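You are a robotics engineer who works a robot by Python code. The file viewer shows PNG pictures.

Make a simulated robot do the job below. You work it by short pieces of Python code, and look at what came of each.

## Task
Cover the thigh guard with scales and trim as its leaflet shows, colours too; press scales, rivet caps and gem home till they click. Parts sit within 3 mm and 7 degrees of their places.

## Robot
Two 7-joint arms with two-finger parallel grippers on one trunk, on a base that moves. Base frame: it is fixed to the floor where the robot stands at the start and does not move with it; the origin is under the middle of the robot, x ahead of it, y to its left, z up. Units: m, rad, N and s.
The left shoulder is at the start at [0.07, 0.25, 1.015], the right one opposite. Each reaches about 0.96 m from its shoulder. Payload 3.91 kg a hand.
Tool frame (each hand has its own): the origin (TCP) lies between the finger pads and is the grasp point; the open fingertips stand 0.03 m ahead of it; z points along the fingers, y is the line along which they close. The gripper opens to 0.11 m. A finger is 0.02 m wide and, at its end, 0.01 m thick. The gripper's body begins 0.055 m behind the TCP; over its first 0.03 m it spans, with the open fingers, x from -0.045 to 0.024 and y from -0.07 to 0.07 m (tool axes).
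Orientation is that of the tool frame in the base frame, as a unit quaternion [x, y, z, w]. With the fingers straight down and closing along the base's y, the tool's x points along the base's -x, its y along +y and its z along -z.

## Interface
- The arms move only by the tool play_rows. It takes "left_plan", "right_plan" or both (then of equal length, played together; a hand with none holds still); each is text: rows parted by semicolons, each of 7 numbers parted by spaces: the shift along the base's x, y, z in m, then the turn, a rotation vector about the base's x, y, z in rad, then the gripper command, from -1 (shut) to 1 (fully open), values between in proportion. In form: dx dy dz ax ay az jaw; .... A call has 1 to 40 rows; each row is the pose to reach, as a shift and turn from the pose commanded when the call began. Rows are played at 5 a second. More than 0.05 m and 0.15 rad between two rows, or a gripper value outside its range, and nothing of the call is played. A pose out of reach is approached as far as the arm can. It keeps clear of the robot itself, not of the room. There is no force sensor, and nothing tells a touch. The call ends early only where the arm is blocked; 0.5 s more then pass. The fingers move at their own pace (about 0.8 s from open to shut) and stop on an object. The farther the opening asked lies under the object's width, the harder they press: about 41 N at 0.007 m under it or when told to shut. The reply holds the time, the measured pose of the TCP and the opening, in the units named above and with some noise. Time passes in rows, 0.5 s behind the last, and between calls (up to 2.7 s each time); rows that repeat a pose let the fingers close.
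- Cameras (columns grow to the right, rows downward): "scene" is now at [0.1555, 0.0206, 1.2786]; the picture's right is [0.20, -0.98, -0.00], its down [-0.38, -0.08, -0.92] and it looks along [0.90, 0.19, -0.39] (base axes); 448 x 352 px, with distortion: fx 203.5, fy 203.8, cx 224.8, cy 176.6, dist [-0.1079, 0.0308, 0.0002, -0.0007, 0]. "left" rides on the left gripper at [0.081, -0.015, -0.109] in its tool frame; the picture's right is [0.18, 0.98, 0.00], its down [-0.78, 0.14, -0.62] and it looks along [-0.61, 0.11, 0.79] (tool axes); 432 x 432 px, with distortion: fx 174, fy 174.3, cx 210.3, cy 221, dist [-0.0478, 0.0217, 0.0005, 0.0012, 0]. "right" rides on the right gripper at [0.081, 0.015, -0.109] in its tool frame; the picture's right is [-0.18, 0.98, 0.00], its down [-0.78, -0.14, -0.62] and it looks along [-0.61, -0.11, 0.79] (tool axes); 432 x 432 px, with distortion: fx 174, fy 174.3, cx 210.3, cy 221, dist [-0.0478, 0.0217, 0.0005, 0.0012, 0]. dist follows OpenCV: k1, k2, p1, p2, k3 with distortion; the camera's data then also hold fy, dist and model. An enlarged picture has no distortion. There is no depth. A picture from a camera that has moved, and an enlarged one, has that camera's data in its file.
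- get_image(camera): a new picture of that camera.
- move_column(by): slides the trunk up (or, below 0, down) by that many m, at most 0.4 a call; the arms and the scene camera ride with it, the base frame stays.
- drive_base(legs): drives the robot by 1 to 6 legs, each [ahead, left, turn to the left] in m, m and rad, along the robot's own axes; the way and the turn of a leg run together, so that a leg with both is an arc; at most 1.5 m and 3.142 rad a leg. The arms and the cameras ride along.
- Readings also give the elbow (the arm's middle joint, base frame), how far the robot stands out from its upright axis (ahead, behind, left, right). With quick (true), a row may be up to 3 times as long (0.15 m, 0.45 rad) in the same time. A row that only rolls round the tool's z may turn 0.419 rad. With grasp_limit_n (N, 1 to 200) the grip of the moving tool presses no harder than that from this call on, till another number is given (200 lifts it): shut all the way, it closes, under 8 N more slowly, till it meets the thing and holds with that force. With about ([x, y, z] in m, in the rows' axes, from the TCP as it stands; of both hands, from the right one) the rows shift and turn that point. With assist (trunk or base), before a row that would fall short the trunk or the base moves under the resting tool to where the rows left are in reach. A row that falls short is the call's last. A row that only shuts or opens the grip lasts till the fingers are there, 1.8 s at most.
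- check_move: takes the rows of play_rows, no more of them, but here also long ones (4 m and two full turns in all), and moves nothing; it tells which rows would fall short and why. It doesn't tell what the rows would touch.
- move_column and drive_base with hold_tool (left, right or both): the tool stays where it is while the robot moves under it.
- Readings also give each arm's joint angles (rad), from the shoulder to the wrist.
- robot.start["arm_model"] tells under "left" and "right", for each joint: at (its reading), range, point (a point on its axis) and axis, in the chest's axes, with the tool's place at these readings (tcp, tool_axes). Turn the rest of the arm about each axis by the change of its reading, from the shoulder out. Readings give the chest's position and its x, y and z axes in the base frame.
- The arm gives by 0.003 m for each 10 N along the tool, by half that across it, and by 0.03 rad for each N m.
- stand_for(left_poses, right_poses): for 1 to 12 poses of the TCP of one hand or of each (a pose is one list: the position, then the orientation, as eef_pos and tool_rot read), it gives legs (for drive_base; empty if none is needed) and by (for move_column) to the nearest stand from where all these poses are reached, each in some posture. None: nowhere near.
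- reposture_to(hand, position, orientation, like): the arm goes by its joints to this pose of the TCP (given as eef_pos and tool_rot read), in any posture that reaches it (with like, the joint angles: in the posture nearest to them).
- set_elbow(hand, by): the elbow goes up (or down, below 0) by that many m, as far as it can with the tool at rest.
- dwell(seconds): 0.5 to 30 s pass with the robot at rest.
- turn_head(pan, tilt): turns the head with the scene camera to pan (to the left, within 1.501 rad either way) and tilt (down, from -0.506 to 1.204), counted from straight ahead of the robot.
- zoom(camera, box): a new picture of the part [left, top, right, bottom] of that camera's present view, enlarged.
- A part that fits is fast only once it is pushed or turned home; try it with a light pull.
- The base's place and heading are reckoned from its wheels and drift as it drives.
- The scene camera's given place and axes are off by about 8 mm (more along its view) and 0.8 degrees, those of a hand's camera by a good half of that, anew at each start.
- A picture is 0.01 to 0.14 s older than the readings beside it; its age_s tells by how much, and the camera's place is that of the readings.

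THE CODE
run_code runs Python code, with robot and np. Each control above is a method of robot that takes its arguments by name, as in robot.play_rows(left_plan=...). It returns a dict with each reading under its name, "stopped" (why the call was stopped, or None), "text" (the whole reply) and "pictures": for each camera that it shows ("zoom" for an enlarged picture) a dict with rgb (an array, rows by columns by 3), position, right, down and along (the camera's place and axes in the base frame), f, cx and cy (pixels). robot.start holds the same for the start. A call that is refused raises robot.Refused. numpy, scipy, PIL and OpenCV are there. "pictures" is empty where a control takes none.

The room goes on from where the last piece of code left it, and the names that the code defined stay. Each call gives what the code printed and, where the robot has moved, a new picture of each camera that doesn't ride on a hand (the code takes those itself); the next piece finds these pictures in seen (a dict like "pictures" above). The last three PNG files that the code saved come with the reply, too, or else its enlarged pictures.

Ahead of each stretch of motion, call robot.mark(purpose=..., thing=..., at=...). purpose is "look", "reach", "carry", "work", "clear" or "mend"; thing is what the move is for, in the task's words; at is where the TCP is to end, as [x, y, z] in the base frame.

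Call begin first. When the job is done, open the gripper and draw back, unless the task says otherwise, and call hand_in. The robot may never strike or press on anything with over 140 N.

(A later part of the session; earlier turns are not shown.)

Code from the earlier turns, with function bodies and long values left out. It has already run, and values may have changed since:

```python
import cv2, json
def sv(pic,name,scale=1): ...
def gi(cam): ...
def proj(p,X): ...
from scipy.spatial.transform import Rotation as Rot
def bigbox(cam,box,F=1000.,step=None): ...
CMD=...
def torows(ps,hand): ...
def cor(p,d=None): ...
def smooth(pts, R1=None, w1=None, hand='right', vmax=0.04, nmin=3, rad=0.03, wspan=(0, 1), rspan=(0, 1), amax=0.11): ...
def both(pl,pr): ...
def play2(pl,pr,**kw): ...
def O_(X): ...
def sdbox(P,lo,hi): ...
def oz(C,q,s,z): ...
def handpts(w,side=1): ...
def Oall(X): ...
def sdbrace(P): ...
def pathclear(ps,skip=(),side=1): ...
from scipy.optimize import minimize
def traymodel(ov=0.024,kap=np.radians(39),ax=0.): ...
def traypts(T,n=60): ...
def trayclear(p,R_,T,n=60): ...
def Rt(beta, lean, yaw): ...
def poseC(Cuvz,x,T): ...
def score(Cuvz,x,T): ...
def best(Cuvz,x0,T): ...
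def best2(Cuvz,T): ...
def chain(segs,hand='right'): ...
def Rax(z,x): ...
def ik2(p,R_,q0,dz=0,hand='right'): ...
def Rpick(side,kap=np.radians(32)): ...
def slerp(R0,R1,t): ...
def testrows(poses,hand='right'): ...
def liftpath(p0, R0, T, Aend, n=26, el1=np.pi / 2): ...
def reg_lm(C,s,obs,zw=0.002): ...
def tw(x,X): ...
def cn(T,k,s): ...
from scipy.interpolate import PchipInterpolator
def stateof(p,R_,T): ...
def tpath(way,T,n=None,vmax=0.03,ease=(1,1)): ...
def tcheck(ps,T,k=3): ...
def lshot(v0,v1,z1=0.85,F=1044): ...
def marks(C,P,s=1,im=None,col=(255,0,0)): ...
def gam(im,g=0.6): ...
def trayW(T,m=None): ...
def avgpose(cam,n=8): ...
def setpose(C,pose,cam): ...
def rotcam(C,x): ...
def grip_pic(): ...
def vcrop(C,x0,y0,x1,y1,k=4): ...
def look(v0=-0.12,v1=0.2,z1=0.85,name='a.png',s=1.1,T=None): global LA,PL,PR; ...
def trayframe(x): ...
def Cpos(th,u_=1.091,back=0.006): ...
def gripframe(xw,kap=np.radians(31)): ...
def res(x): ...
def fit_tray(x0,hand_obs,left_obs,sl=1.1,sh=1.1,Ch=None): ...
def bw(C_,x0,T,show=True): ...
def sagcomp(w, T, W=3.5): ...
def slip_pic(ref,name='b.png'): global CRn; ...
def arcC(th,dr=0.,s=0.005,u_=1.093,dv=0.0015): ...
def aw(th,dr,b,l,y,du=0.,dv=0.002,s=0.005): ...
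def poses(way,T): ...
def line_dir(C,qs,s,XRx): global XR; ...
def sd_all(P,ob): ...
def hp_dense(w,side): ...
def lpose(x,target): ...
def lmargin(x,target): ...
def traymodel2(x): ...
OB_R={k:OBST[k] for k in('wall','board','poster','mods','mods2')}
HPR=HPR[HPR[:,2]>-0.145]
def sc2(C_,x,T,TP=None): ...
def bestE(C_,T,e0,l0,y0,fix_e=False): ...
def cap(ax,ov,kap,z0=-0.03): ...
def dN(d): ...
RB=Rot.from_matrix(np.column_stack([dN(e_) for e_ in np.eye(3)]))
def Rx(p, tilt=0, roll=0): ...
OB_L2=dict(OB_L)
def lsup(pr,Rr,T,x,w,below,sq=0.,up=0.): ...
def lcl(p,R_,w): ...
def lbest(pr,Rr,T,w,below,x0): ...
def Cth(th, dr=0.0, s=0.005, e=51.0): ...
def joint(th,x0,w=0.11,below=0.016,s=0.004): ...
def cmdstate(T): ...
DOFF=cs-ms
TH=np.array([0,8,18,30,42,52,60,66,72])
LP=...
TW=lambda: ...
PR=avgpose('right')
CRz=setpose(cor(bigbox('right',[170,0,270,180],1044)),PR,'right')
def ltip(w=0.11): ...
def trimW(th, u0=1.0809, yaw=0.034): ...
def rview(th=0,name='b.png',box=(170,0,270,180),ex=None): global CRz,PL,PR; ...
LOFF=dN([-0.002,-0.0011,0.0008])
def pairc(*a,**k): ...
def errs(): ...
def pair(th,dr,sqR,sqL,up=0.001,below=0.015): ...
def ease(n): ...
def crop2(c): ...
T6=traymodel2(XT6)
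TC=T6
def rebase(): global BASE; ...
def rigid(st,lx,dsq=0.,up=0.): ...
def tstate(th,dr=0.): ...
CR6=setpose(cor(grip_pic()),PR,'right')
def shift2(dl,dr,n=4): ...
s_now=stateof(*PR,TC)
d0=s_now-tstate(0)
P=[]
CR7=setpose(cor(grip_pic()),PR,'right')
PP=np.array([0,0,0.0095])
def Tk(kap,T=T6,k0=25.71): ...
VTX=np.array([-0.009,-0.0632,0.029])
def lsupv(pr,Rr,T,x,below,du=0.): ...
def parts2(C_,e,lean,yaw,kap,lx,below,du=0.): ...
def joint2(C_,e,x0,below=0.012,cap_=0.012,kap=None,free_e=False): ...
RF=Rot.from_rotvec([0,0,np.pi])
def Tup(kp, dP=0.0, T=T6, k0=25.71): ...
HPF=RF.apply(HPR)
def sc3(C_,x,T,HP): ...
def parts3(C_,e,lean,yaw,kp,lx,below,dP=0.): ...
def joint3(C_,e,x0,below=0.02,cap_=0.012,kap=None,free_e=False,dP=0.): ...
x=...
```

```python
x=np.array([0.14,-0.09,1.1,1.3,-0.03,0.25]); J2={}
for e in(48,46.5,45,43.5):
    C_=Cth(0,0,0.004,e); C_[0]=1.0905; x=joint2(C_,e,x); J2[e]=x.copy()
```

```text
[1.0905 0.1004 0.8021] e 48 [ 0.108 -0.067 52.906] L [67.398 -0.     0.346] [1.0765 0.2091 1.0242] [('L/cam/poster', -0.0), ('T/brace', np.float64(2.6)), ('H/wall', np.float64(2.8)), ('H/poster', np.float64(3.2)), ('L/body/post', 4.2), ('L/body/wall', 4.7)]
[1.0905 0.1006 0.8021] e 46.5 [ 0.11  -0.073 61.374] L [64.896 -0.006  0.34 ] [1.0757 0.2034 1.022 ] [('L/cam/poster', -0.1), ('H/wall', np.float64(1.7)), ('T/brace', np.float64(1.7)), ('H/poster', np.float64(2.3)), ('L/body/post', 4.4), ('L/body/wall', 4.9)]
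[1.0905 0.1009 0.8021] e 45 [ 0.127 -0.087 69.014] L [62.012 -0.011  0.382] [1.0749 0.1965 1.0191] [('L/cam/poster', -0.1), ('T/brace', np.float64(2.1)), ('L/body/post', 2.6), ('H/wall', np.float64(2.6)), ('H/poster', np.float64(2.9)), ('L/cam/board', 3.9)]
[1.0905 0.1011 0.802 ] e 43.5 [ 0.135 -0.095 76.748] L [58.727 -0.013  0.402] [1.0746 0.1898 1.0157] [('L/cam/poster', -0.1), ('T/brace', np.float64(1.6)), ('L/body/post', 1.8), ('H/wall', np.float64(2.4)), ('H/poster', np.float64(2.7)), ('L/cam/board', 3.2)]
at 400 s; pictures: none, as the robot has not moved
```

```python
BR0=np.array([[0.033,-0.005+a,-0.125+b] for a in(-.006,.006) for b in(-.006,.006)]); BR1=np.array([[0.075,-0.0136+a,-0.124+b] for a in(-.006,.006) for b in(-.006,.006)])
HL={w:handpts(w,-1) for w in(0.11,)}
def lcl(p,R_,w):
    out={}; H=HL.get(w) or handpts(w,-1)
    for k,L_ in H.items():
        P=Oall(p+R_.apply(L_[:64] if k=='cam' else L_))
        for nm in('wall','board','poster','post','gaunt2','gaunt','mods2'): out[k+'/'+nm]=float(sdbox(P,*OB_L2[nm]).min())
        out[k+'/brace']=float(sdbrace(P).min())
    a,b=Oall(p+R_.apply(BR0)),Oall(p+R_.apply(BR1)); cut=lambda u_:a+(b-a)*((u_-a[:,0])/(b[:,0]-a[:,0]))[:,None]
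    if (a[:,0]-b[:,0]).min()>0.01:
        out['bracket/poster']=float(min(cut(u_)[:,1].min() for u_ in(1.022,1.027))-0.267); out['bracket/board']=float(min(cut(u_)[:,2].min() for u_ in(1.0157,1.0275))-1.104)
    return sorted(out.items(),key=lambda kv:kv[1])
x=np.array([0.12,-0.075,1.1,1.2,-0.0,0.3]); J2={}
for e in(48,46.5,45,43.5):
    C_=Cth(0,0,0.004,e); C_[0]=1.0905; x=joint2(C_,e,x); J2[e]=x.copy()
x=np.array([0.09,-0.02,0.55,0.62,-0.05,0.16])
for e,dP in((55,0),(56,0.004)):
    C_=np.array([1.0905,0.1022-0.008*np.tan(np.radians(e-52.66)),0.8025]); x=joint3(C_,e,x,dP=dP)
```

```text
[1.0905 0.1004 0.8021] e 48 [ 0.121 -0.074 51.335] L [56.277 -0.083  0.144] [1.0629 0.209  1.0097] [('T/brace', np.float64(3.8)), ('L/bracket/poster', 4.0), ('L/body/post', 4.3), ('L/wrist/wall', 4.4), ('L/bracket/board', 4.5), ('H/wall', np.float64(4.8))]
[1.0905 0.1006 0.8021] e 46.5 [ 0.124 -0.08  60.519] L [56.391 -0.06   0.257] [1.0689 0.2026 1.0106] [('L/bracket/poster', 1.6), ('L/bracket/board', 2.0), ('L/wrist/wall', 2.6), ('T/brace', np.float64(2.8)), ('L/body/post', 3.4), ('H/wall', np.float64(3.9))]
[1.0905 0.1009 0.8021] e 45 [ 0.136 -0.031 66.605] L [57.026 -0.043  0.359] [1.074  0.1975 1.0123] [('T/brace', np.float64(-1.6)), ('L/bracket/poster', -0.4), ('L/bracket/board', 0.1), ('L/wrist/wall', 1.0), ('H/poster', np.float64(1.3)), ('L/cam/board', 1.6)]
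[1.0905 0.1011 0.802 ] e 43.5 [ 0.126 -0.    73.175] L [55.857 -0.04   0.361] [1.0769 0.1927 1.012 ] [('L/bracket/poster', -2.8), ('L/bracket/board', -2.4), ('L/wrist/wall', -1.4), ('T/brace', np.float64(-1.2)), ('L/cam/board', -1.0), ('H/board', np.float64(-0.8))]
[1.0905 0.1019 0.8025] e 55 [ 0.087 -0.019 27.677] L [31.361 -0.049  0.164] [1.0685 0.1711 1.0517] [('L/bracket/poster', 4.2), ('H/poster', np.float64(4.4)), ('H/board', np.float64(4.6)), ('L/wrist/wall', 5.3), ('L/bracket/board', 5.6), ('L/body/post', 5.9)]
[1.0905 0.1017 0.8025] e 56 [ 0.072 -0.002 20.815] L [32.489 -0.025  0.145] [1.0713 0.1773 1.053 ] [('H/poster', np.float64(5.5)), ('H/board', np.float64(5.8)), ('H/wall', np.float64(6.7)), ('L/wrist/wall', 7.3), ('L/neck/board', 7.6), ('L/bracket/poster', 7.6)]
at 400 s; pictures: none, as the robot has not moved
```

```python
x=joint2(np.array([1.0905,0.1005,0.8021]),47.4,J2[48] if 48 in J2 else x,kap=55.)
LX0=np.array([x[3]*50,x[4],x[5]]); LN0,YW0=x[0],x[1]
a_=np.array([1.0898,0.0936,0.8042,41.1382,0.1187,-0.0596]); p0,R0=poseC(a_[:3],a_[3:],Tk(26.63)); b_=a_+DOFF; p1,R1=poseC(b_[:3],b_[3:],Tk(26.63))
ROFF=p1-p0; RROT=R1*R0.inv(); print(np.round(RB.inv().apply(ROFF)*1e3,1),np.round(RB.inv().apply(RROT.as_rotvec()),4))
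s_now=stateof(*PR,T6); print(np.round(s_now,4))
# keys: Cu Cv Cz e lean yaw kappa gap  p tilt roll
K=np.array([[*s_now[:3],s_now[3]+37.34-25.71,s_now[4],s_now[5],25.71,0,*LP(16)],
 [1.091,0.101,0.835,51.2,0.105,-0.035,25.71,0.002,57,-0.02,0.07],
 [1.0905,0.0965,0.799,51.9,0.119,-0.060,25.71,0.006,58,-0.04,0.09],
 [1.0905,0.0960,0.7985,50.2,0.12,-0.066,38,0.007,57.5,-0.055,0.13],
 [1.0905,0.0955,0.7985,48.7,0.121,-0.072,48,0.008,57,-0.065,0.16],
 [1.0905,0.0950,0.7985,47.6,LN0,YW0,55.5,0.009,*LX0]])
fK=PchipInterpolator([0,0.2,0.42,0.65,0.84,1],K)
def keypose(k,below=0.013):
    T=Tk(k[6]); st=[k[3]-37.34+k[6],k[4],k[5]]; p,R_=poseC(k[:3],st,T); el=R_.apply(T['D']-T['A'])/0.31; l=lsupv(p,R_,T,k[8:11],below)
    return T,st,(l[0]+el*k[7],l[1],0.11),(p,R_,0.0)
pl=[];pr=[]; _,_,lA,rA=keypose(K[0]); dl=CMD['left']['p']-lA[0]; dr_=CMD['right']['p']-rA[0]; dR=CMD['right']['R']*rA[1].inv()
tt=np.arange(1,21)/20; tt=0.5*tt+0.5*(3*tt**2-2*tt**3)
for f in tt:
    k=fK(f); T,st,l,r_=keypose(k); g=np.clip((f-0.15)/0.25,0,1)
    pl.append((l[0]+dl*(1-g)+LOFF*g,l[1],0.11)); pr.append((r_[0]+dr_*(1-g)+ROFF*g,Rot.from_rotvec(dR.as_rotvec()*(1-g)+RROT.as_rotvec()*g)*r_[1],0.0))
    a=sc2(k[:3],st,T,traypts(T,120)); print(np.round(k[:8],3),[(n,round(v*1e3,1)) for n,v in sorted(a.items(),key=lambda kv:kv[1])[:3]],[(n,round(v*1e3,1)) for n,v in lcl(*l)[:2]])
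print(np.round(RB.inv().apply(dl)*1e3,1),np.round(RB.inv().apply(dr_)*1e3,1))
print(robot.check_move(left_plan=torows(pl,'left'),right_plan=torows(pr,'right'))['text'])
```

```text
code202:15: RuntimeWarning: overflow encountered in exp
  v=np.minimum([b for a,b in parts2(C_,*un(x),below)[2]],cap_); return np.log(np.exp(-v/0.0008).sum())*0.0008+0.002*(x[0]**2+x[1]**2+x[4]**2)-0.001*x[2]+(0.003*(x[6]-e/50)**2 if free_e else 0)
[1.0905 0.1005 0.8021] e 47.4 [ 10.198 -21.725  55.   ] L [9731.395   11.553   61.575] [0.9221 0.1729 0.6472] [('T/wall', np.float64(-3.7)), ('L/wrist/brace', -3.5), ('L/wrist/wall', -2.9), ('T/brace', np.float64(-2.1)), ('L/neck/brace', -1.3), ('T/board', np.float64(29.9))]
[-0.9  0.4  1.6] [ 0.0041 -0.0039 -0.0012]
[ 1.0919  0.1138  0.8573 37.159   0.0919 -0.0052]
[ 1.092  0.111  0.855 49.247  0.094 -0.01  25.71   0.   ] [('H/wall', np.float64(9.6)), ('H/poster', np.float64(10.9)), ('H/post', np.float64(11.4))] [('body/post', 3.5), ('neck/poster', 5.9)]
[ 1.092  0.109  0.851 49.783  0.096 -0.016 25.71   0.   ] [('H/wall', np.float64(9.1)), ('H/poster', np.float64(10.9)), ('H/post', np.float64(11.7))] [('body/post', 3.2), ('neck/poster', 5.4)]
[ 1.091  0.106  0.847 50.342  0.099 -0.022 25.71   0.001] [('H/wall', np.float64(8.6)), ('H/poster', np.float64(10.9)), ('H/post', np.float64(12.1))] [('body/post', 2.7), ('neck/poster', 4.8)]
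[ 1.091  0.103  0.841 50.852  0.102 -0.029 25.71   0.001] [('H/wall', np.float64(8.1)), ('H/poster', np.float64(11.0)), ('H/post', np.float64(12.5))] [('body/post', 2.2), ('neck/poster', 4.3)]
[ 1.091  0.101  0.835 51.216  0.105 -0.035 25.71   0.002] [('H/wall', np.float64(7.5)), ('H/poster', np.float64(11.4)), ('T/brace', np.float64(12.8))] [('body/post', 1.6), ('neck/poster', 4.0)]
[ 1.091  0.099  0.825 51.48   0.109 -0.043 25.71   0.003] [('H/wall', np.float64(7.0)), ('T/brace', np.float64(10.3)), ('H/poster', np.float64(12.0))] [('body/post', 0.8), ('neck/board', 3.6)]
[ 1.091  0.098  0.812 51.71   0.114 -0.051 25.71   0.004] [('T/brace', np.float64(6.4)), ('H/wall', np.float64(6.6)), ('H/poster', np.float64(12.5))] [('neck/board', -0.9), ('body/post', -0.2)]
[ 1.091  0.097  0.802 51.863  0.118 -0.057 25.71   0.005] [('T/brace', np.float64(3.3)), ('H/board', np.float64(4.4)), ('H/wall', np.float64(6.2))] [('neck/board', -4.0), ('body/post', -1.0)]
[ 1.09   0.096  0.799 51.881  0.119 -0.061 25.849  0.006] [('H/board', np.float64(1.5)), ('T/brace', np.float64(2.7)), ('H/wall', np.float64(5.7))] [('neck/board', -3.5), ('body/post', -1.0)]
[ 1.09   0.096  0.799 51.565  0.119 -0.063 28.174  0.006] [('H/board', np.float64(2.2)), ('T/brace', np.float64(2.6)), ('H/wall', np.float64(5.3))] [('neck/board', -2.4), ('bracket/board', -1.1)]
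[ 1.09   0.096  0.799 51.009  0.12  -0.064 32.228  0.007] [('T/brace', np.float64(2.0)), ('H/board', np.float64(3.6)), ('H/wall', np.float64(5.1))] [('bracket/board', -1.2), ('neck/board', -1.1)]
[ 1.09   0.096  0.799 50.417  0.12  -0.065 36.48   0.007] [('T/brace', np.float64(1.4)), ('H/wall', np.float64(4.9)), ('H/board', np.float64(5.0))] [('bracket/board', -1.2), ('neck/board', 0.2)]
[ 1.09   0.096  0.798 49.934  0.12  -0.067 39.821  0.007] [('T/brace', np.float64(1.1)), ('H/wall', np.float64(4.6)), ('H/board', np.float64(5.9))] [('bracket/board', -1.3), ('body/post', 0.9)]
[ 1.09   0.096  0.798 49.467  0.12  -0.068 42.923  0.007] [('T/brace', np.float64(0.7)), ('H/wall', np.float64(4.4)), ('H/board', np.float64(6.6))] [('bracket/board', -1.4), ('body/post', 1.3)]
[ 1.09   0.096  0.798 49.028  0.121 -0.07  45.814  0.008] [('T/brace', np.float64(0.4)), ('H/wall', np.float64(4.0)), ('H/board', np.float64(7.1))] [('bracket/board', -1.5), ('body/post', 1.7)]
[ 1.09   0.095  0.798 48.642  0.159 -0.155 48.395  0.008] [('H/wall', np.float64(-8.0)), ('T/wall', np.float64(1.4)), ('H/board', np.float64(3.7))] [('bracket/poster', -70.8), ('body/board', -4.9)]
[ 1.09   0.095  0.798 48.308  1.716 -3.5   50.655  0.008] [('H/wall', np.float64(-311.2)), ('T/wall', np.float64(-188.1)), ('T/brace', np.float64(-3.6))] [('finger/wall', -189.6), ('body/wall', -109.3)]
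[ 1.09   0.095  0.798 48.022  4.537 -9.561 52.601  0.009] [('T/board', np.float64(-6.0)), ('T/brace', np.float64(3.6)), ('T/wall', np.float64(42.5))] [('wrist/wall', -30.1), ('body/board', -6.1)]
[  1.09    0.095   0.798  47.786   7.575 -16.089  54.22    0.009] [('H/wall', np.float64(-287.1)), ('T/wall', np.float64(-181.6)), ('T/brace', np.float64(-4.5))] [('finger/wall', -172.3), ('body/wall', -101.2)]
[  1.09    0.095   0.798  47.6    10.198 -21.725  55.5     0.009] [('T/brace', np.float64(-3.7)), ('T/wall', np.float64(-2.9)), ('T/board', np.float64(32.5))] [('wrist/brace', -5.6), ('wrist/wall', -2.2)]
[ 5.4 -7.2  0.9] [-2.8  4.3 -0.9]
left hand would fall short: row 17, 18, 19, 20 (row 17: the arm is stretched; short by 0.072 m and 0.419 rad; the last pose is in reach with the trunk moved by -0.3 m; with assist the robot looks for a place from which the rows are in reach)
right hand would fall short: row 17, 18, 19, 20 (row 17: the arm is stretched; short by 0.56 m and 2.653 rad; no clear posture reaches the last pose from here; it does with the base 0.0 m ahead and 0.45 to the left and the trunk moved by -0.3; with assist the robot looks for a place from which the rows are in reach)
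at 400 s; pictures: scene
```

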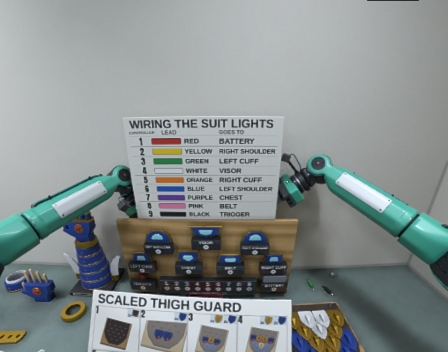

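```python
from scipy.special import logsumexp
def ropt(C_,e,kap,x0,free_e=False,capv=0.012):
    T=Tk(kap); TPk=traypts(T,120)
    def cl(x):
        a=sc2(C_,[(x[2]*100 if free_e else e)-37.34+kap,x[0],x[1]],T,TPk); a['T/brace']+=0.002; a['H/wall']+=0.002; return a
    f_=lambda x:logsumexp(-np.minimum(list(cl(x).values()),capv)/0.0008)*0.0008+0.004*(x[0]**2+x[1]**2)+0.02*(x[2]-e/100)**2
    x0=np.r_[x0[:2],e/100]; s_=minimize(f_,x0,method='Nelder-Mead',bounds=[(0,0.25),(-0.15,0.08),(0.15,0.6)],options=dict(xatol=0.001,fatol=1e-5,initial_simplex=x0+np.vstack([np.zeros(3),np.diag([.02,.02,-.01])])))
    return s_.x,[(n,round(v*1e3,1)) for n,v in sorted(cl(s_.x).items(),key=lambda kv:kv[1])[:3]]
def lopt(pr,Rr,T,x0,below=0.012,du=0.005,capv=0.011):
    ps=lambda x:lsupv(pr,Rr,T,[x[0]*100,x[1],x[2]],below,du)
    f_=lambda x:logsumexp(-np.minimum([b for a,b in lcl(*ps(x))],capv)/0.0008)*0.0008+0.004*(x[1]**2+x[2]**2)+0.02*(x[0]-0.55)**2
    x0=np.array([x0[0]/100,x0[1],x0[2]]); s_=minimize(f_,x0,method='Nelder-Mead',bounds=[(0.3,0.75),(-0.15,0.15),(0,0.45)],options=dict(xatol=0.001,fatol=1e-5,initial_simplex=x0+np.vstack([np.zeros(3),np.diag([.02,.03,.05])])))
    x=s_.x; return np.array([x[0]*100,x[1],x[2]]),[(n,round(v*1e3,1)) for n,v in lcl(*ps(x))[:4]]
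for e,kap in((47.4,55),(47.4,58)):
    C_=np.array([1.0915,0.1005,0.8025]); xr,c1=ropt(C_,e,kap,[0.12,-0.075]); T=Tk(kap); p,R_=poseC(C_,[e-37.34+kap,xr[0],xr[1]],T); print(e,kap,np.round(xr,3),c1,O_(p+R_.apply(T['D'])))
    for du in(0,0.004,0.008):
        print('   ',du,*lopt(p,R_,T,[56,-0.05,0.15],du=du))
lx=[56,-0.03,0.2]; xr=[0.12,-0.07]; SCH={}
for th,e in((8,46.8),(18,45.3),(30,42.5),(42,38.4),(52,33.4),(60,28.5),(66,24.5),(72,20)):
    C_=Cth(th,0,0.005,e); xr,c1=ropt(C_,e,55,xr,True); T=Tk(55); p,R_=poseC(C_,[xr[2]*100-37.34+55,xr[0],xr[1]],T); lx,c2=lopt(p,R_,T,lx,du=0.005); SCH[th]=(xr,lx)
    print(th,np.round(xr,3),c1,O_(p+R_.apply(T['D'])),np.round(lx,3),c2[:3])
```

```text
47.4 55 [ 0.152 -0.098  0.491] [('H/wall', np.float64(7.0)), ('H/poster', np.float64(7.0)), ('H/post', np.float64(7.7))] [1.0517 0.1381 1.0326]
    0 [55.0891 -0.1275  0.1256] [('bracket/poster', 2.5), ('body/post', 2.6), ('wrist/wall', 2.7), ('bracket/board', 2.9)]
    0.004 [55.4506 -0.098   0.1503] [('bracket/poster', 2.7), ('bracket/board', 3.0), ('wrist/wall', 3.4), ('body/post', 3.7)]
    0.008 [56.072  -0.0651  0.1919] [('bracket/poster', 2.9), ('bracket/board', 3.2), ('wrist/wall', 3.9), ('body/post', 4.4)]
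47.4 58 [ 0.165 -0.118  0.477] [('H/poster', np.float64(5.4)), ('H/wall', np.float64(5.7)), ('H/post', np.float64(5.9))] [1.0481 0.1369 1.0321]
    0 [54.9192 -0.148   0.126 ] [('body/post', 1.4), ('wrist/wall', 1.7), ('bracket/poster', 2.0), ('bracket/board', 2.3)]
    0.004 [54.985  -0.1229  0.1324] [('bracket/poster', 2.2), ('bracket/board', 2.5), ('wrist/wall', 2.7), ('body/post', 2.7)]
    0.008 [55.2817 -0.0953  0.1525] [('bracket/poster', 2.4), ('bracket/board', 2.8), ('wrist/wall', 3.4), ('body/post', 3.9)]
8 [ 0.138 -0.063  0.458] [('H/wall', np.float64(9.9)), ('H/post', np.float64(10.2)), ('T/brace', np.float64(10.5))] [1.0577 0.1355 1.0613] [49.503 -0.074  0.089] [('wrist/wall', 6.2), ('bracket/poster', 6.2), ('body/post', 6.4)]
18 [ 0.107 -0.02   0.439] [('H/wall', np.float64(12.1)), ('T/brace', np.float64(12.2)), ('H/poster', np.float64(12.3))] [1.0659 0.1357 1.0956] [45.645 -0.028  0.091] [('neck/poster', 8.4), ('wrist/wall', 8.6), ('body/post', 9.1)]
30 [0.07  0.021 0.407] [('T/brace', np.float64(12.2)), ('H/poster', np.float64(12.3)), ('H/wall', np.float64(13.1))] [1.075  0.1381 1.1338] [45.149  0.01   0.057] [('neck/poster', 10.3), ('bracket/poster', 10.7), ('wrist/wall', 10.9)]
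42 [0.046 0.038 0.361] [('H/wall', np.float64(12.0)), ('H/poster', np.float64(12.8)), ('T/brace', np.float64(18.8))] [1.0794 0.1414 1.1664] [46.654  0.022  0.021] [('bracket/poster', 10.9), ('body/wall', 11.0), ('neck/poster', 11.1)]
52 [0.041 0.041 0.312] [('H/wall', np.float64(12.0)), ('H/poster', np.float64(12.1)), ('H/post', np.float64(20.0))] [1.0789 0.1449 1.1873] [50.067  0.015  0.02 ] [('bracket/poster', 11.0), ('body/wall', 11.0), ('wrist/wall', 11.1)]
60 [0.038 0.042 0.261] [('H/poster', np.float64(12.0)), ('H/wall', np.float64(12.0)), ('H/post', np.float64(18.2))] [1.0782 0.1457 1.1985] [51.672  0.015  0.028] [('bracket/poster', 11.0), ('body/wall', 11.1), ('neck/poster', 11.2)]
66 [0.041 0.042 0.213] [('H/poster', np.float64(12.0)), ('H/wall', np.float64(12.3)), ('H/post', np.float64(15.3))] [1.0764 0.1442 1.2025] [51.936  0.011  0.044] [('neck/poster', 10.7), ('bracket/poster', 11.0), ('wrist/wall', 11.0)]
72 [0.007 0.044 0.172] [('H/poster', np.float64(6.7)), ('H/board', np.float64(7.4)), ('H/wall', np.float64(7.9))] [1.0825 0.1462 1.2041] [51.78   0.033  0.   ] [('body/wall', 11.0), ('bracket/poster', 11.0), ('neck/poster', 11.5)]
at 400 s; pictures: none, as the robot has not moved
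```

```python
LN0,YW0=0.132,-0.083; LX0=np.array([56.3,-0.066,0.155])
K=np.array([[*s_now[:3],s_now[3]+37.34-25.71,s_now[4],s_now[5],25.71,0,*LP(16)],
 [1.0915,0.101,0.835,51.3,0.108,-0.038,25.71,0.002,57,-0.03,0.07],
 [1.0915,0.0965,0.7995,52.3,0.122,-0.064,26.5,0.006,59,-0.06,0.09],
 [1.0915,0.0960,0.799,50.7,0.125,-0.072,37,0.007,58,-0.063,0.12],
 [1.0915,0.0955,0.799,49.2,0.129,-0.079,46,0.008,57,-0.065,0.14],
 [1.0915,0.0950,0.799,48.1,LN0,YW0,53,0.009,*LX0]])
fK=PchipInterpolator([0,0.2,0.42,0.65,0.84,1],K)
def keypose(k,below=0.012,du=0.007):
    T=Tk(k[6]); st=[k[3]-37.34+k[6],k[4],k[5]]; p,R_=poseC(k[:3],st,T); el=R_.apply(T['D']-T['A'])/0.31; l=lsupv(p,R_,T,k[8:11],below,du)
    return T,st,(l[0]+el*k[7],l[1],0.11),(p,R_,0.0)
pl=[];pr=[]; _,_,lA,rA=keypose(K[0]); dl=CMD['left']['p']-lA[0]; dr_=CMD['right']['p']-rA[0]; dR=CMD['right']['R']*rA[1].inv()
for f in tt:
    k=fK(f); T,st,l,r_=keypose(k); g=np.clip((f-0.15)/0.25,0,1)
    pl.append((l[0]+dl*(1-g)+(LOFF+dN([0,0,0.002]))*g,l[1],0.11)); pr.append((r_[0]+dr_*(1-g)+ROFF*g,Rot.from_rotvec(dR.as_rotvec()*(1-g)+RROT.as_rotvec()*g)*r_[1],0.0))
    a=sc2(k[:3],st,T,traypts(T,120)); print(np.round(k[:8],3),[(n,round(float(v)*1e3,1)) for n,v in sorted(a.items(),key=lambda kv:kv[1])[:3]],[(n,round(v*1e3,1)) for n,v in lcl(*l)[:2]])
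print(np.round(RB.inv().apply(dl)*1e3,1),np.round(RB.inv().apply(dr_)*1e3,1))
print(robot.check_move(left_plan=torows(pl,'left'),right_plan=torows(pr,'right'))['text'])
```

```text
[ 1.092  0.111  0.855 49.249  0.094 -0.01  25.71   0.   ] [('H/wall', 9.5), ('H/poster', 10.9), ('H/post', 11.4)] [('neck/poster', 9.5), ('body/post', 10.5)]
[ 1.092  0.109  0.851 49.787  0.097 -0.017 25.71   0.   ] [('H/wall', 9.0), ('H/poster', 10.9), ('H/post', 11.8)] [('neck/poster', 9.3), ('body/post', 10.2)]
[ 1.092  0.106  0.847 50.355  0.101 -0.024 25.71   0.001] [('H/wall', 8.4), ('H/poster', 11.0), ('H/post', 12.2)] [('neck/poster', 9.2), ('body/post', 9.9)]
[ 1.092  0.103  0.841 50.892  0.104 -0.031 25.71   0.001] [('H/wall', 7.8), ('H/poster', 11.0), ('H/post', 12.6)] [('neck/poster', 9.2), ('body/post', 9.5)]
[ 1.092  0.101  0.835 51.321  0.108 -0.038 25.71   0.002] [('H/wall', 7.2), ('H/poster', 11.0), ('H/post', 12.9)] [('body/post', 9.2), ('neck/poster', 9.3)]
[ 1.092  0.099  0.825 51.683  0.112 -0.046 25.771  0.003] [('H/wall', 6.5), ('H/poster', 11.0), ('T/brace', 11.9)] [('wrist/wall', 8.3), ('body/post', 8.9)]
[ 1.092  0.098  0.813 52.015  0.117 -0.054 25.945  0.004] [('H/wall', 6.0), ('T/brace', 8.5), ('H/poster', 10.8)] [('neck/board', 6.2), ('wrist/wall', 7.2)]
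[ 1.092  0.097  0.802 52.243  0.12  -0.061 26.232  0.005] [('H/wall', 5.5), ('T/brace', 5.7), ('H/board', 7.0)] [('neck/board', 5.8), ('wrist/wall', 6.4)]
[ 1.092  0.096  0.799 52.282  0.122 -0.065 26.717  0.006] [('H/board', 4.6), ('H/wall', 5.1), ('T/brace', 5.3)] [('bracket/board', 4.7), ('neck/board', 5.9)]
[ 1.092  0.096  0.799 51.988  0.123 -0.067 28.808  0.006] [('H/wall', 4.7), ('H/board', 5.1), ('T/brace', 5.3)] [('bracket/board', 4.1), ('wrist/wall', 5.5)]
[ 1.092  0.096  0.799 51.469  0.124 -0.069 32.164  0.007] [('H/wall', 4.4), ('T/brace', 4.9), ('H/board', 6.0)] [('bracket/board', 3.5), ('wrist/wall', 4.9)]
[ 1.092  0.096  0.799 50.908  0.125 -0.071 35.693  0.007] [('H/wall', 4.1), ('T/brace', 4.2), ('H/board', 6.7)] [('bracket/board', 2.9), ('wrist/wall', 4.4)]
[ 1.092  0.096  0.799 50.439  0.126 -0.073 38.607  0.007] [('T/brace', 3.9), ('H/wall', 3.9), ('H/board', 7.2)] [('bracket/board', 2.4), ('wrist/wall', 4.0)]
[ 1.092  0.096  0.799 49.973  0.127 -0.076 41.382  0.007] [('H/wall', 3.6), ('T/brace', 3.6), ('H/board', 7.5)] [('bracket/board', 1.9), ('wrist/wall', 3.7)]
[ 1.092  0.096  0.799 49.53   0.128 -0.078 44.001  0.008] [('H/wall', 3.4), ('T/brace', 3.4), ('H/board', 7.7)] [('bracket/board', 1.4), ('wrist/wall', 3.5)]
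[ 1.092  0.095  0.799 49.142  0.129 -0.079 46.363  0.008] [('T/brace', 3.2), ('H/wall', 3.3), ('H/board', 7.8)] [('bracket/board', 0.9), ('wrist/wall', 3.4)]
[ 1.092  0.095  0.799 48.808  0.13  -0.081 48.45   0.008] [('T/brace', 2.8), ('H/wall', 3.2), ('H/board', 8.0)] [('bracket/board', 0.5), ('wrist/wall', 3.2)]
[ 1.092  0.095  0.799 48.522  0.131 -0.082 50.264  0.009] [('T/brace', 2.5), ('H/wall', 3.2), ('H/board', 8.1)] [('bracket/board', 0.1), ('wrist/wall', 3.0)]
[ 1.092  0.095  0.799 48.286  0.131 -0.082 51.787  0.009] [('T/brace', 2.3), ('H/wall', 3.1), ('H/board', 8.2)] [('bracket/board', -0.2), ('wrist/wall', 2.9)]
[ 1.092  0.095  0.799 48.1    0.132 -0.083 53.     0.009] [('T/brace', 2.1), ('H/wall', 3.1), ('H/board', 8.2)] [('bracket/board', -0.4), ('wrist/wall', 2.8)]
[-1.5 -7.4 -0.7] [-2.8  4.3 -0.9]
every row is in reach
at 400 s; pictures: scene
```

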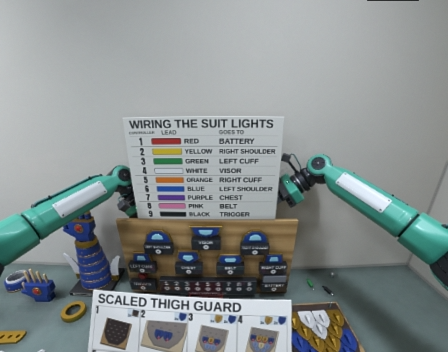

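```python
pl=[(p+dN([0,0,0.005])*np.clip((f-0.2)/0.3,0,1),R_,w) for (p,R_,w),f in zip(pl,tt)]
robot.mark(purpose='mend',thing='tray (turn the hand on it for a straighter push on the trim)',at=list(pr[-1][0]))
r=play2(pl,pr)
PR=avgpose('right'); PL=avgpose('left')
print(O_(PR[0]),np.round(RB.inv().apply(CMD['right']['p']-PR[0])*1e3,1),np.round(RB.inv().apply((CMD['right']['R']*PR[1].inv()).as_rotvec()),4))
print(O_(PL[0]),np.round(RB.inv().apply(CMD['left']['p']-PL[0])*1e3,1),lcl(*PL,0.11)[:3])
for k in(51,53,55): print(k,np.round(stateof(*PR,Tk(k)),4))
s=setpose(cor(gi('right')),PR,'right'); T=Tk(53)
sv(marks(s,np.vstack([trayW(T,dict(p=PR[0],R=PR[1])),ltip(),trimW(0)]),2.5,cv2.resize(gam(s['rgb'],0.7),None,fx=2.5,fy=2.5,interpolation=cv2.INTER_CUBIC)),'a.png')
```

```text
t 404.3 stop None uvz [1.0702 0.2485 1.0111] err mm [-0.2  0.8 -2.2] rot [ 0.001 -0.003 -0.003] w 0.1102 elb [0.73 0.49 1.15] q [ 1.522  0.623 -1.429  1.112  2.037 -1.442  0.283]
t 404.3 stop None uvz [ 1.0935 -0.1163  1.0856] err mm [1.6 1.4 3.2] rot [ 0.035  0.005 -0.001] w 0.0118 elb [ 0.78 -0.43  1.19] q [ 1.649  0.574 -1.447  1.213  1.923 -1.368  2.101]
[0.802, 0.29, 0.543, 0.528]
[ 1.0733 -0.1542  1.0843] [-0.7 -0.1 -1.9] [-0.0353 -0.0041  0.0033]
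[1.066  0.2125 1.012 ] [-0.3 -0.8  1.2] [('wrist/wall', 0.004659165793885256), ('body/post', 0.004887454083990847), ('bracket/board', 0.005986565666332266)]
51 [ 1.0943  0.097   0.8039 61.4871  0.1348 -0.0732]
53 [ 1.0924  0.1063  0.8125 61.4871  0.1348 -0.0732]
55 [ 1.0905  0.1154  0.8215 61.4871  0.1348 -0.0732]
at 404 s; pictures: scene, a.png
```

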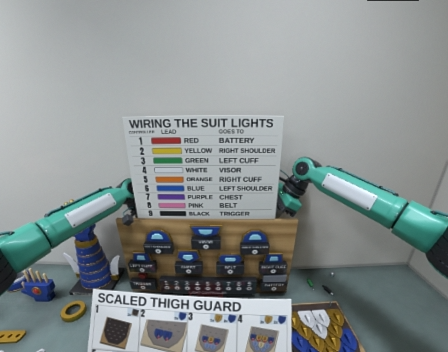

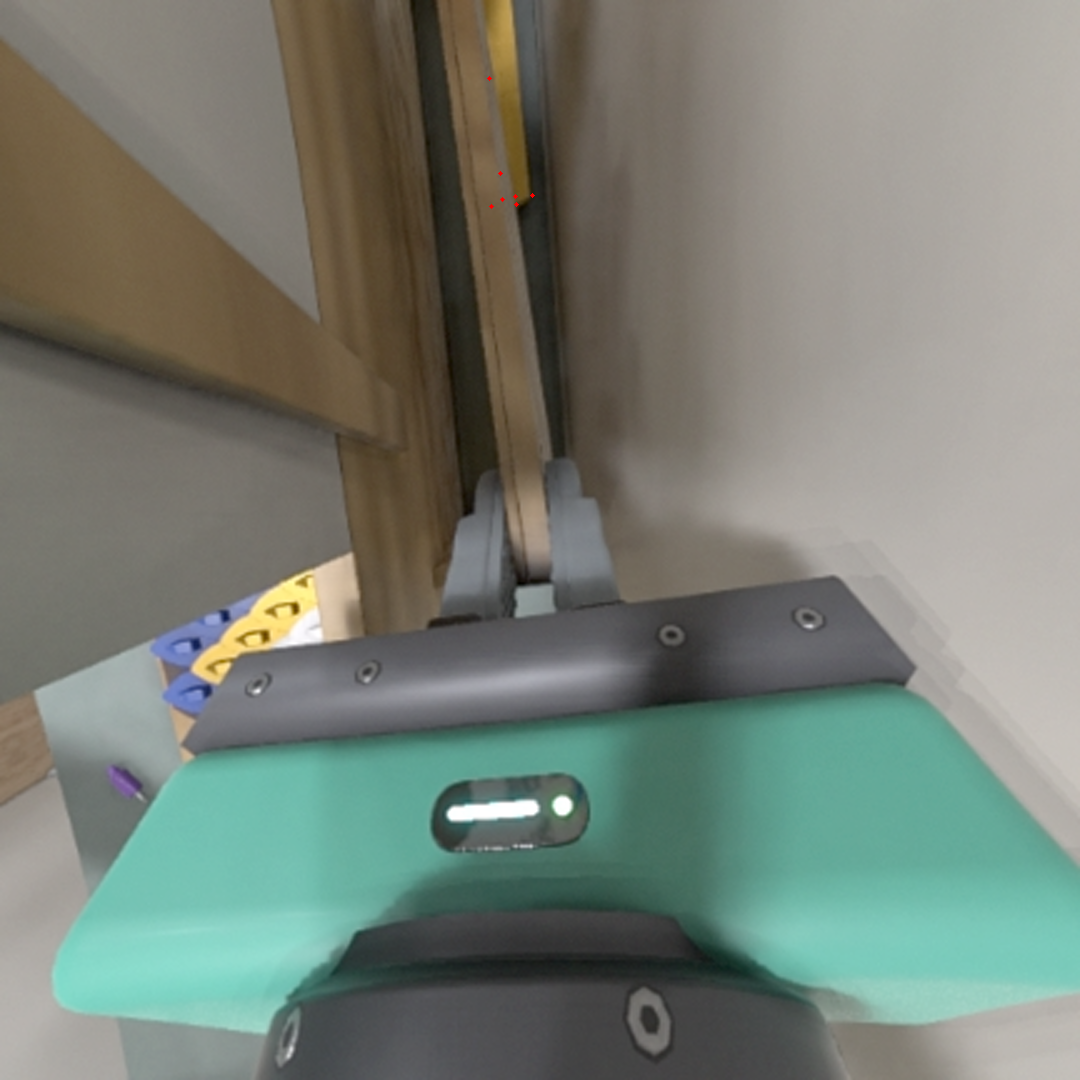

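```python
CR8=setpose(cor(grip_pic()),PR,'right'); T=Tk(50)
P=np.array([PR[0]+PR[1].apply(cn(T,k,s)) for k in'AC' for s in(-1,1)])
m=marks(CR8,P,1,gam(CR8['rgb'],0.7)); sv(np.hstack([cv2.resize(m[680:800,310:430],None,fx=5,fy=5,interpolation=cv2.INTER_CUBIC),cv2.resize(m[120:240,280:400],None,fx=5,fy=5,interpolation=cv2.INTER_CUBIC)]),'a.png')
print(proj(CR8,P),T['A'])
```

```text
[[347.2691 752.1457]
 [398.6129 745.191 ]
 [329.9823 249.0973]
 [347.6843 245.0242]] [-0.0081 -0.     -0.0114]
at 404 s; pictures: a.png
```

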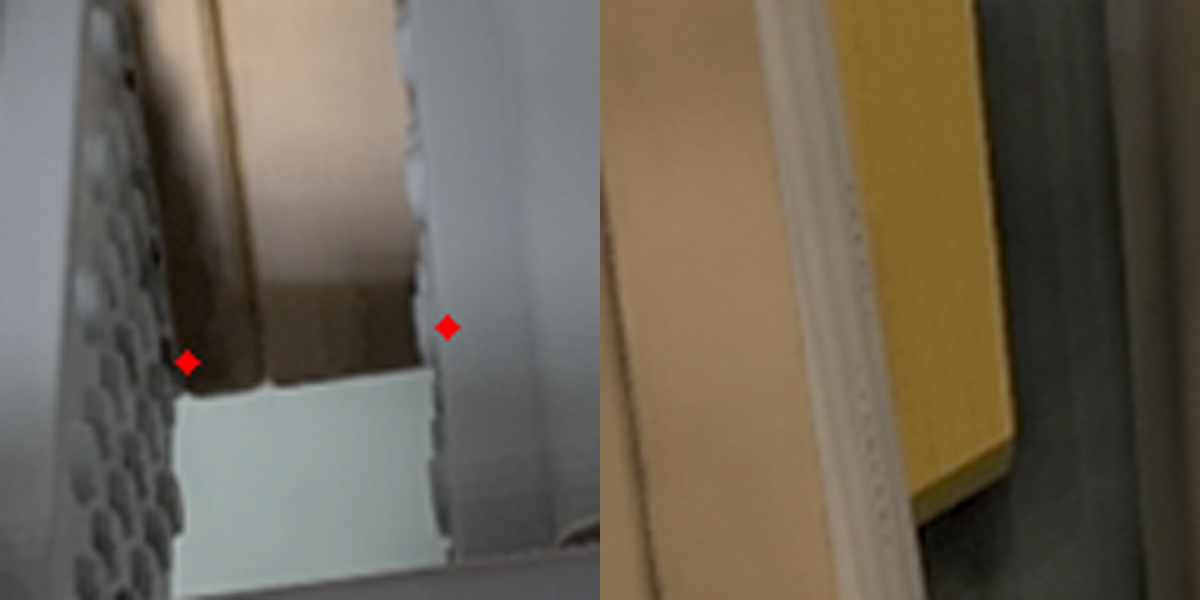

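```python
from scipy.optimize import brentq
def mkT(k,A=(-0.0092,-0.0124)): return traymodel2([A[0],A[1],np.radians(k),0,-0.0032,-0.0011])
KAP=brentq(lambda k:stateof(*PR,mkT(k))[2]-0.7988,45,55); T7=mkT(KAP); TC=T7; T4=T7; TP4=traypts(TC,160)
s_now=stateof(*PR,TC); print(KAP,np.round(s_now,4),'e',s_now[3]+37.34-KAP,{k:O_(PR[0]+PR[1].apply(TC[k])) for k in 'ABCD'})
print(sorted(sc2(s_now[:3],s_now[3:],TC,TP4).items(),key=lambda kv:kv[1])[:4]); print(O_(PL[0]+PL[1].apply(VTX)))
print(oz(CR8,(280+(1013-600)/5,120+437/5),1,0.8105))
for e in(47.5,47.9,48.3):
    C_=np.array([1.0915,0.1005,0.8025]); st=[e-37.34+KAP,0.132,-0.083]; p,R_=poseC(C_,st,TC); l=lsupv(p,R_,TC,LX0,0.012,0.007)
    print(e,[(n,round(float(v)*1e3,1)) for n,v in sorted(sc2(C_,st,TC,TP4).items(),key=lambda kv:kv[1])[:4]],[(n,round(v*1e3,1)) for n,v in lcl(*l)[:4]],O_(l[0]))
```

```text
49.71162507851249 [ 1.0954  0.0893  0.7988 61.4871  0.1348 -0.0732] e 49.115478863393456 {'A': array([ 1.0734, -0.1682,  1.0908]), 'B': array([ 1.1087, -0.214 ,  0.8614]), 'C': array([1.0954, 0.0893, 0.7988]), 'D': array([1.0601, 0.1351, 1.0281])}
[('H/wall', np.float64(0.0034993277871052664)), ('T/brace', np.float64(0.004113283620338507)), ('H/board', np.float64(0.009730499299916096)), ('H/poster', np.float64(0.010649694752721673))]
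[1.0632 0.1434 1.0235]
[1.1109 0.1073 0.8105]
47.5 [('H/wall', 1.8), ('T/brace', 3.7), ('H/board', 5.5), ('H/poster', 9.7)] [('bracket/poster', 2.2), ('wrist/wall', 2.4), ('bracket/board', 5.2), ('body/post', 7.8)] [1.0682 0.2072 1.011 ]
47.9 [('H/wall', 2.3), ('T/brace', 4.3), ('H/poster', 7.3), ('H/board', 7.6)] [('wrist/wall', 2.4), ('bracket/poster', 3.8), ('bracket/board', 4.9), ('body/post', 7.5)] [1.0681 0.2087 1.0107]
48.3 [('H/wall', 2.7), ('H/poster', 4.9), ('T/brace', 5.0), ('H/board', 9.6)] [('wrist/wall', 2.5), ('bracket/board', 4.6), ('bracket/poster', 5.3), ('body/post', 7.3)] [1.068  0.2103 1.0104]
at 404 s; pictures: none, as the robot has not moved
```

```python
C_=np.array([1.0915,0.0995,0.8025]); st=[48.1-37.34+KAP,0.134,-0.081]; p,R_=poseC(C_,st,TC); el=R_.apply(TC['D']-TC['A'])/0.31
l=lsupv(p,R_,TC,LX0,0.0125,0.006)
lc=l[0]+dN([-0.0005,-0.0008,0.0012])-el*0.0050+dN([0,0,0.0008]); rc=p+ROFF+dN([0,0.003,-0.0016]); Rc=RROT*R_
print(np.round(RB.inv().apply(lc-CMD['left']['p'])*1e3,1),np.round(RB.inv().apply(rc-CMD['right']['p'])*1e3,1),(Rc*CMD['right']['R'].inv()).as_rotvec())
pr=smooth([rc],Rc,0.0,nmin=6,rspan=(0,0.6)); pl=smooth([lc+el*0.006],l[1],0.11,hand='left',nmin=4); pl+=[(lc+el*0.006*(1-f),l[1],0.11) for f in(0.3,0.7,1)]
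robot.mark(purpose='work',thing='trim (lever it up with the tray)',at=list(rc))
r=play2(*both(pl,pr))
def rep():
    global PR,PL
    PR=avgpose('right'); PL=avgpose('left'); s=stateof(*PR,TC)
    print('tray',np.round(s,4),'e',round(s[3]+37.34-KAP,2),'D',O_(PR[0]+PR[1].apply(TC['D'])),'vtx',O_(PL[0]+PL[1].apply(VTX)))
    print('R push',np.round(RB.inv().apply(CMD['right']['p']-PR[0])*1e3,1),np.round(RB.inv().apply((CMD['right']['R']*PR[1].inv()).as_rotvec()),4),'L push',np.round(RB.inv().apply(CMD['left']['p']-PL[0])*1e3,1),np.round(RB.inv().apply((CMD['left']['R']*PL[1].inv()).as_rotvec()),4))
    print([(n,round(float(v)*1e3,1)) for n,v in sorted(sc2(s[:3],s[3:],TC,TP4).items(),key=lambda kv:kv[1])[:3]],[(n,round(v*1e3,1)) for n,v in lcl(*PL,0.11)[:3]])
def rv2(th,name='b.png',box=(165,0,245,130)):
    global CRz
    CRz=setpose(cor(bigbox('right',list(box),1044)),PR,'right')
    P=np.vstack([trimW(th),[PR[0]+PR[1].apply(cn(TC,k,s)) for k in'DC' for s in(-1,1)],ltip()]); sv(marks(CRz,P,1,gam(CRz['rgb'],0.7)),name)
rep(); rv2(0)
```

```text
[ 0.8 -9.1 -0.4] [-0.9  8.6  1.3] [0.0527 0.0214 0.0058]
t 406.1 stop None uvz [1.0725 0.2446 1.0118] err mm [ 0.9  5.9 -1. ] rot [ 0.003 -0.002 -0.001] w 0.109 elb [0.73 0.49 1.14] q [ 1.52   0.616 -1.428  1.112  2.032 -1.438  0.293]
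t 406.1 stop None uvz [ 1.0924 -0.1116  1.085 ] err mm [ 1.8 -2.5  1.3] rot [-0.011  0.002  0.002] w 0.0118 elb [ 0.78 -0.43  1.19] q [ 1.642  0.569 -1.438  1.211  1.927 -1.368  2.098]
[0.803, 0.29, 0.541, 0.526]
tray [ 1.0927  0.096   0.8016 60.9312  0.1335 -0.0807] e 48.56 D [1.0574 0.1393 1.0314] vtx [1.066  0.1372 1.0226]
R push [-1.7  4.7 -1.1] [ 0.0121 -0.0037  0.0002] L push [-2.  -3.8  1.5] [-0.0014  0.0013 -0.003 ]
[('H/wall', 3.0), ('T/brace', 4.8), ('H/poster', 7.7)] [('bracket/poster', 1.1), ('wrist/wall', 2.5), ('bracket/board', 5.5)]
at 406 s; pictures: scene, b.png
```

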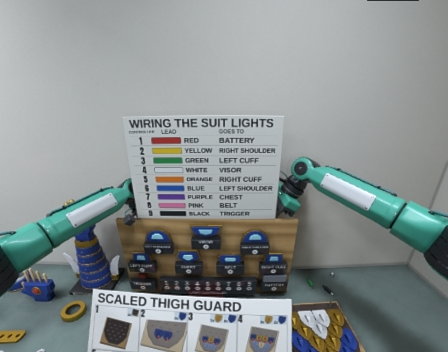

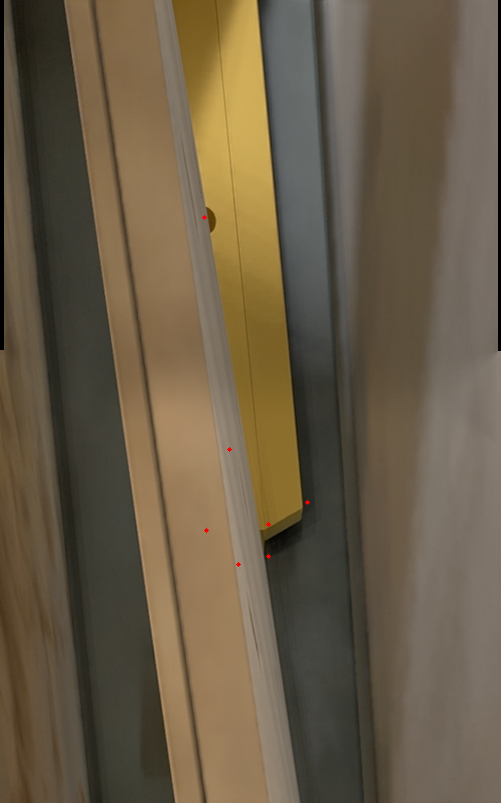

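```python
PR0,PL0=PR,PL; s0=stateof(*PR,TC)
C_=np.array([1.0900,0.1005,0.8025]); st=[47.9-37.34+KAP,0.135,-0.089]; p,R_=poseC(C_,st,TC)
Dd=p+R_.apply(TC['D'])-(PR[0]+PR[1].apply(TC['D']))
rc=CMD['right']['p']+(p-PR[0])+dN([0,0.003,-0.0019]); Rc=(R_*PR[1].inv())*CMD['right']['R']; lc=CMD['left']['p']+Dd+dN([0,0.0005,0.0025])
print(np.round(RB.inv().apply(lc-CMD['left']['p'])*1e3,1),np.round(RB.inv().apply(rc-CMD['right']['p'])*1e3,1))
r=play2(*both(smooth([lc],hand='left',nmin=5),smooth([rc],Rc,nmin=5)))
rep(); rv2(0); print('moved R',np.round(RB.inv().apply(PR[0]-PR0[0])*1e3,1),'L',np.round(RB.inv().apply(PL[0]-PL0[0])*1e3,1))
```

```text
[-3.2  2.   3.9] [-0.4  4.1 -3.9]
t 407.2 stop None uvz [1.0692 0.245  1.0127] err mm [ 0.8  4.4 -4. ] rot [0.01  0.001 0.002] w 0.1087 elb [0.73 0.49 1.14] q [ 1.524  0.625 -1.429  1.126  2.026 -1.442  0.302]
t 407.2 stop None uvz [ 1.0915 -0.1121  1.0824] err mm [ 1.5 -7.   2.5] rot [-0.013  0.003 -0.001] w 0.0118 elb [ 0.78 -0.42  1.18] q [ 1.634  0.572 -1.431  1.216  1.93  -1.361  2.093]
[0.801, 0.29, 0.543, 0.528]
tray [ 1.0911  0.1009  0.8017 60.1084  0.1332 -0.0831] e 47.74 D [1.056  0.1408 1.0321] vtx [1.0611 0.1394 1.0241]
R push [-2.   7.9 -1.5] [ 0.0094 -0.0057  0.0056] L push [-0.4 -3.9  3.4] [-0.0093 -0.0013 -0.0022]
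[('H/wall', 2.9), ('T/brace', 3.5), ('H/board', 5.8)] [('bracket/poster', 2.6), ('body/post', 3.5), ('neck/board', 4.4)]
moved R [-0.1  0.9 -3.4] L [-4.9  2.2  2. ]
at 407 s; pictures: scene, b.png
```

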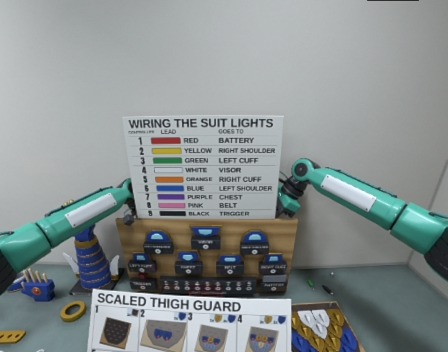

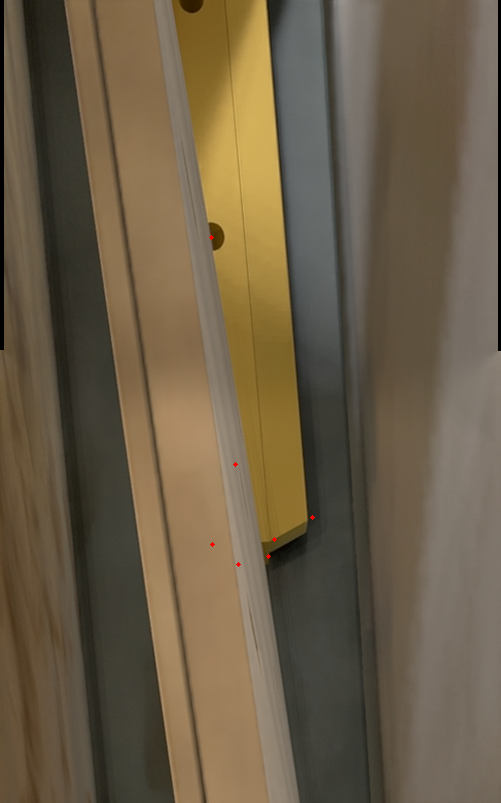

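```python
E_=PchipInterpolator(TH,[47.74,47.1,45.5,42.4,37.8,32.8,27.9,23.2,19.5]); LN=PchipInterpolator(TH,[.133,.125,.10,.07,.05,.042,.04,.04,.02]); YW=PchipInterpolator(TH,[-.083,-.06,-.02,.016,.036,.04,.042,.042,.044])
LP=PchipInterpolator(TH[:7],[LX0,[53,-.055,.13],[49,-.022,.10],[47,.008,.07],[47,.02,.05],[50,.02,.04],[51,.02,.04]]); TIP=np.array([-0.006,-0.064,0.0295]); SS=0.004
rebase(); s_now=stateof(*PR,TC); d0=s_now-tstate(0); print(np.round(d0,4)); off_l=CMD['left']['p']-PL[0]
P=[]
for f in ease(11):
    th=14*f; st=tstate(th)+d0; P.append(rigid(st,LP(th)))
    if f in(ease(11)[5],1): print([(n,round(float(v)*1e3,1)) for n,v in sorted(sc2(st[:3],st[3:],TC,TP4).items(),key=lambda kv:kv[1])[:3]],[(n,round(v*1e3,1)) for n,v in lcl(P[-1][0][0]-off_l,P[-1][0][1],0.11)[:3]])
robot.mark(purpose='work',thing='trim (lever it up with the tray)',at=list(P[-1][1][0]))
r=play2([p[0] for p in P],[p[1] for p in P])
rep(); rv2(14); print(np.round(tstate(14),4))
```

```text
[-0.0004  0.0005 -0.0005 -0.0032  0.0002 -0.0001]
[('H/wall', 6.4), ('H/poster', 7.9), ('T/brace', 8.8)] [('body/post', 3.8), ('neck/poster', 5.5), ('bracket/poster', 8.0)]
[('H/poster', 7.7), ('H/wall', 8.7), ('T/brace', 10.7)] [('body/post', 5.5), ('neck/poster', 5.9), ('wrist/wall', 10.0)]
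t 409.7 stop None uvz [1.0718 0.2454 1.0521] err mm [ 0.6  5.1 -5.3] rot [ 0.004 -0.004  0.001] w 0.1087 elb [0.73 0.5  1.15] q [ 1.527  0.646 -1.365  1.126  2.087 -1.429  0.337]
t 409.7 stop None uvz [ 1.0881 -0.1128  1.1223] err mm [ 2.5 -6.9  1.8] rot [-0.009  0.005  0.002] w 0.0118 elb [ 0.78 -0.43  1.2 ] q [ 1.67   0.571 -1.4    1.204  1.957 -1.405  2.155]
[0.797, 0.29, 0.551, 0.528]
tray [ 1.0903  0.1069  0.8487 58.7123  0.1114 -0.0419] e 46.34 D [1.062  0.1428 1.0807] vtx [1.0683 0.1412 1.0717]
R push [-2.4  6.9 -2.6] [ 0.011  -0.006  -0.0005] L push [-1.2 -4.6  3.7] [-0.0036  0.0036 -0.0009]
[('H/poster', 6.8), ('H/wall', 7.6), ('T/brace', 12.3)] [('body/post', 6.0), ('neck/poster', 6.3), ('wrist/wall', 9.8)]
[ 1.0913  0.1056  0.8483 58.6162  0.111  -0.0358]
at 410 s; pictures: scene, b.png
```

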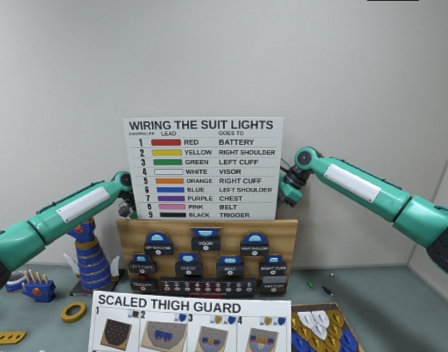

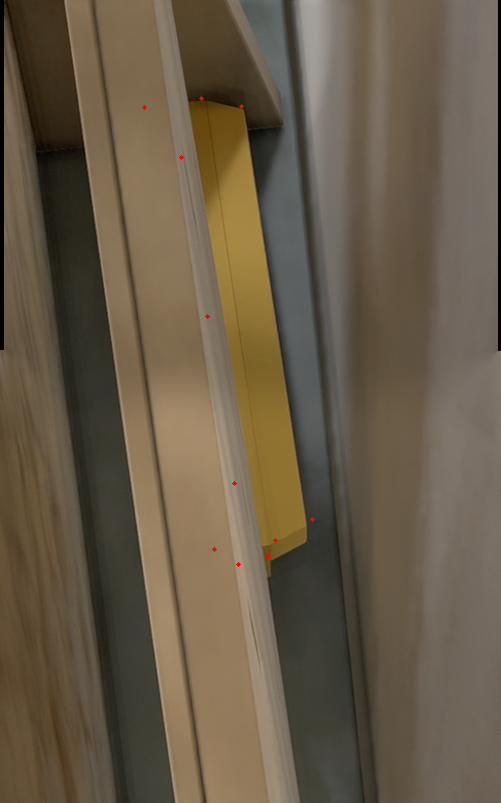

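```python
DR=PchipInterpolator([14,30,40,52,60,72],[0,0.0005,0.0012,0.0027,0.0036,0.0045])
def ladder(t0,t1,n):
    P=[]
    for f in ease(n):
        th=t0+(t1-t0)*f; st=tstate(th,float(DR(th)))+d0; P.append(rigid(st,LP(min(th,60))))
    print([(n,round(float(v)*1e3,1)) for n,v in sorted(sc2(st[:3],st[3:],TC,TP4).items(),key=lambda kv:kv[1])[:3]],[(n,round(v*1e3,1)) for n,v in lcl(P[-1][0][0]-off_l,P[-1][0][1],0.11)[:3]])
    robot.mark(purpose='work',thing='trim (lever it up with the tray)',at=list(P[-1][1][0]))
    return play2([p[0] for p in P],[p[1] for p in P])
r=ladder(14,34,11)
rep(); rv2(34); print(np.round(tstate(34),4))
CR9=setpose(cor(grip_pic()),PR,'right'); sv(np.hstack([gam(vcrop(c,310,680,430,800,4),0.7) for c in(CR8,CR9)]),'a.png')
```

```text
[('H/poster', 7.5), ('H/wall', 11.3), ('T/brace', 13.3)] [('neck/poster', 10.3), ('body/post', 11.0), ('body/wall', 12.7)]
t 412.3 stop None uvz [1.0776 0.2503 1.1127] err mm [-0.4  5.5 -3.5] rot [ 0.001 -0.005  0.002] w 0.1088 elb [0.72 0.5  1.17] q [ 1.595  0.651 -1.337  1.101  2.138 -1.436  0.41 ]
t 412.3 stop None uvz [ 1.0853 -0.1106  1.1617] err mm [ 1.4 -7.3  3.4] rot [-0.005  0.003  0.003] w 0.0118 elb [ 0.78 -0.42  1.21] q [ 1.702  0.571 -1.37   1.173  2.039 -1.417  2.218]
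[0.794, 0.29, 0.553, 0.53]
tray [ 1.0902  0.1314  0.911  53.1962  0.0644  0.021 ] e 40.82 D [1.0746 0.1461 1.1466] vtx [1.0821 0.1465 1.1367]
R push [-1.9  9.  -2.6] [ 0.0054 -0.0051  0.0007] L push [-3.2 -4.1  2. ] [ 0.0034  0.0038 -0.0044]
[('H/poster', 8.7), ('H/wall', 10.6), ('T/brace', 15.2)] [('body/wall', 10.2), ('wrist/wall', 11.5), ('neck/poster', 12.3)]
[ 1.0905  0.1301  0.9087 53.4176  0.0622  0.0244]
at 412 s; pictures: scene, b.png, a.png
```

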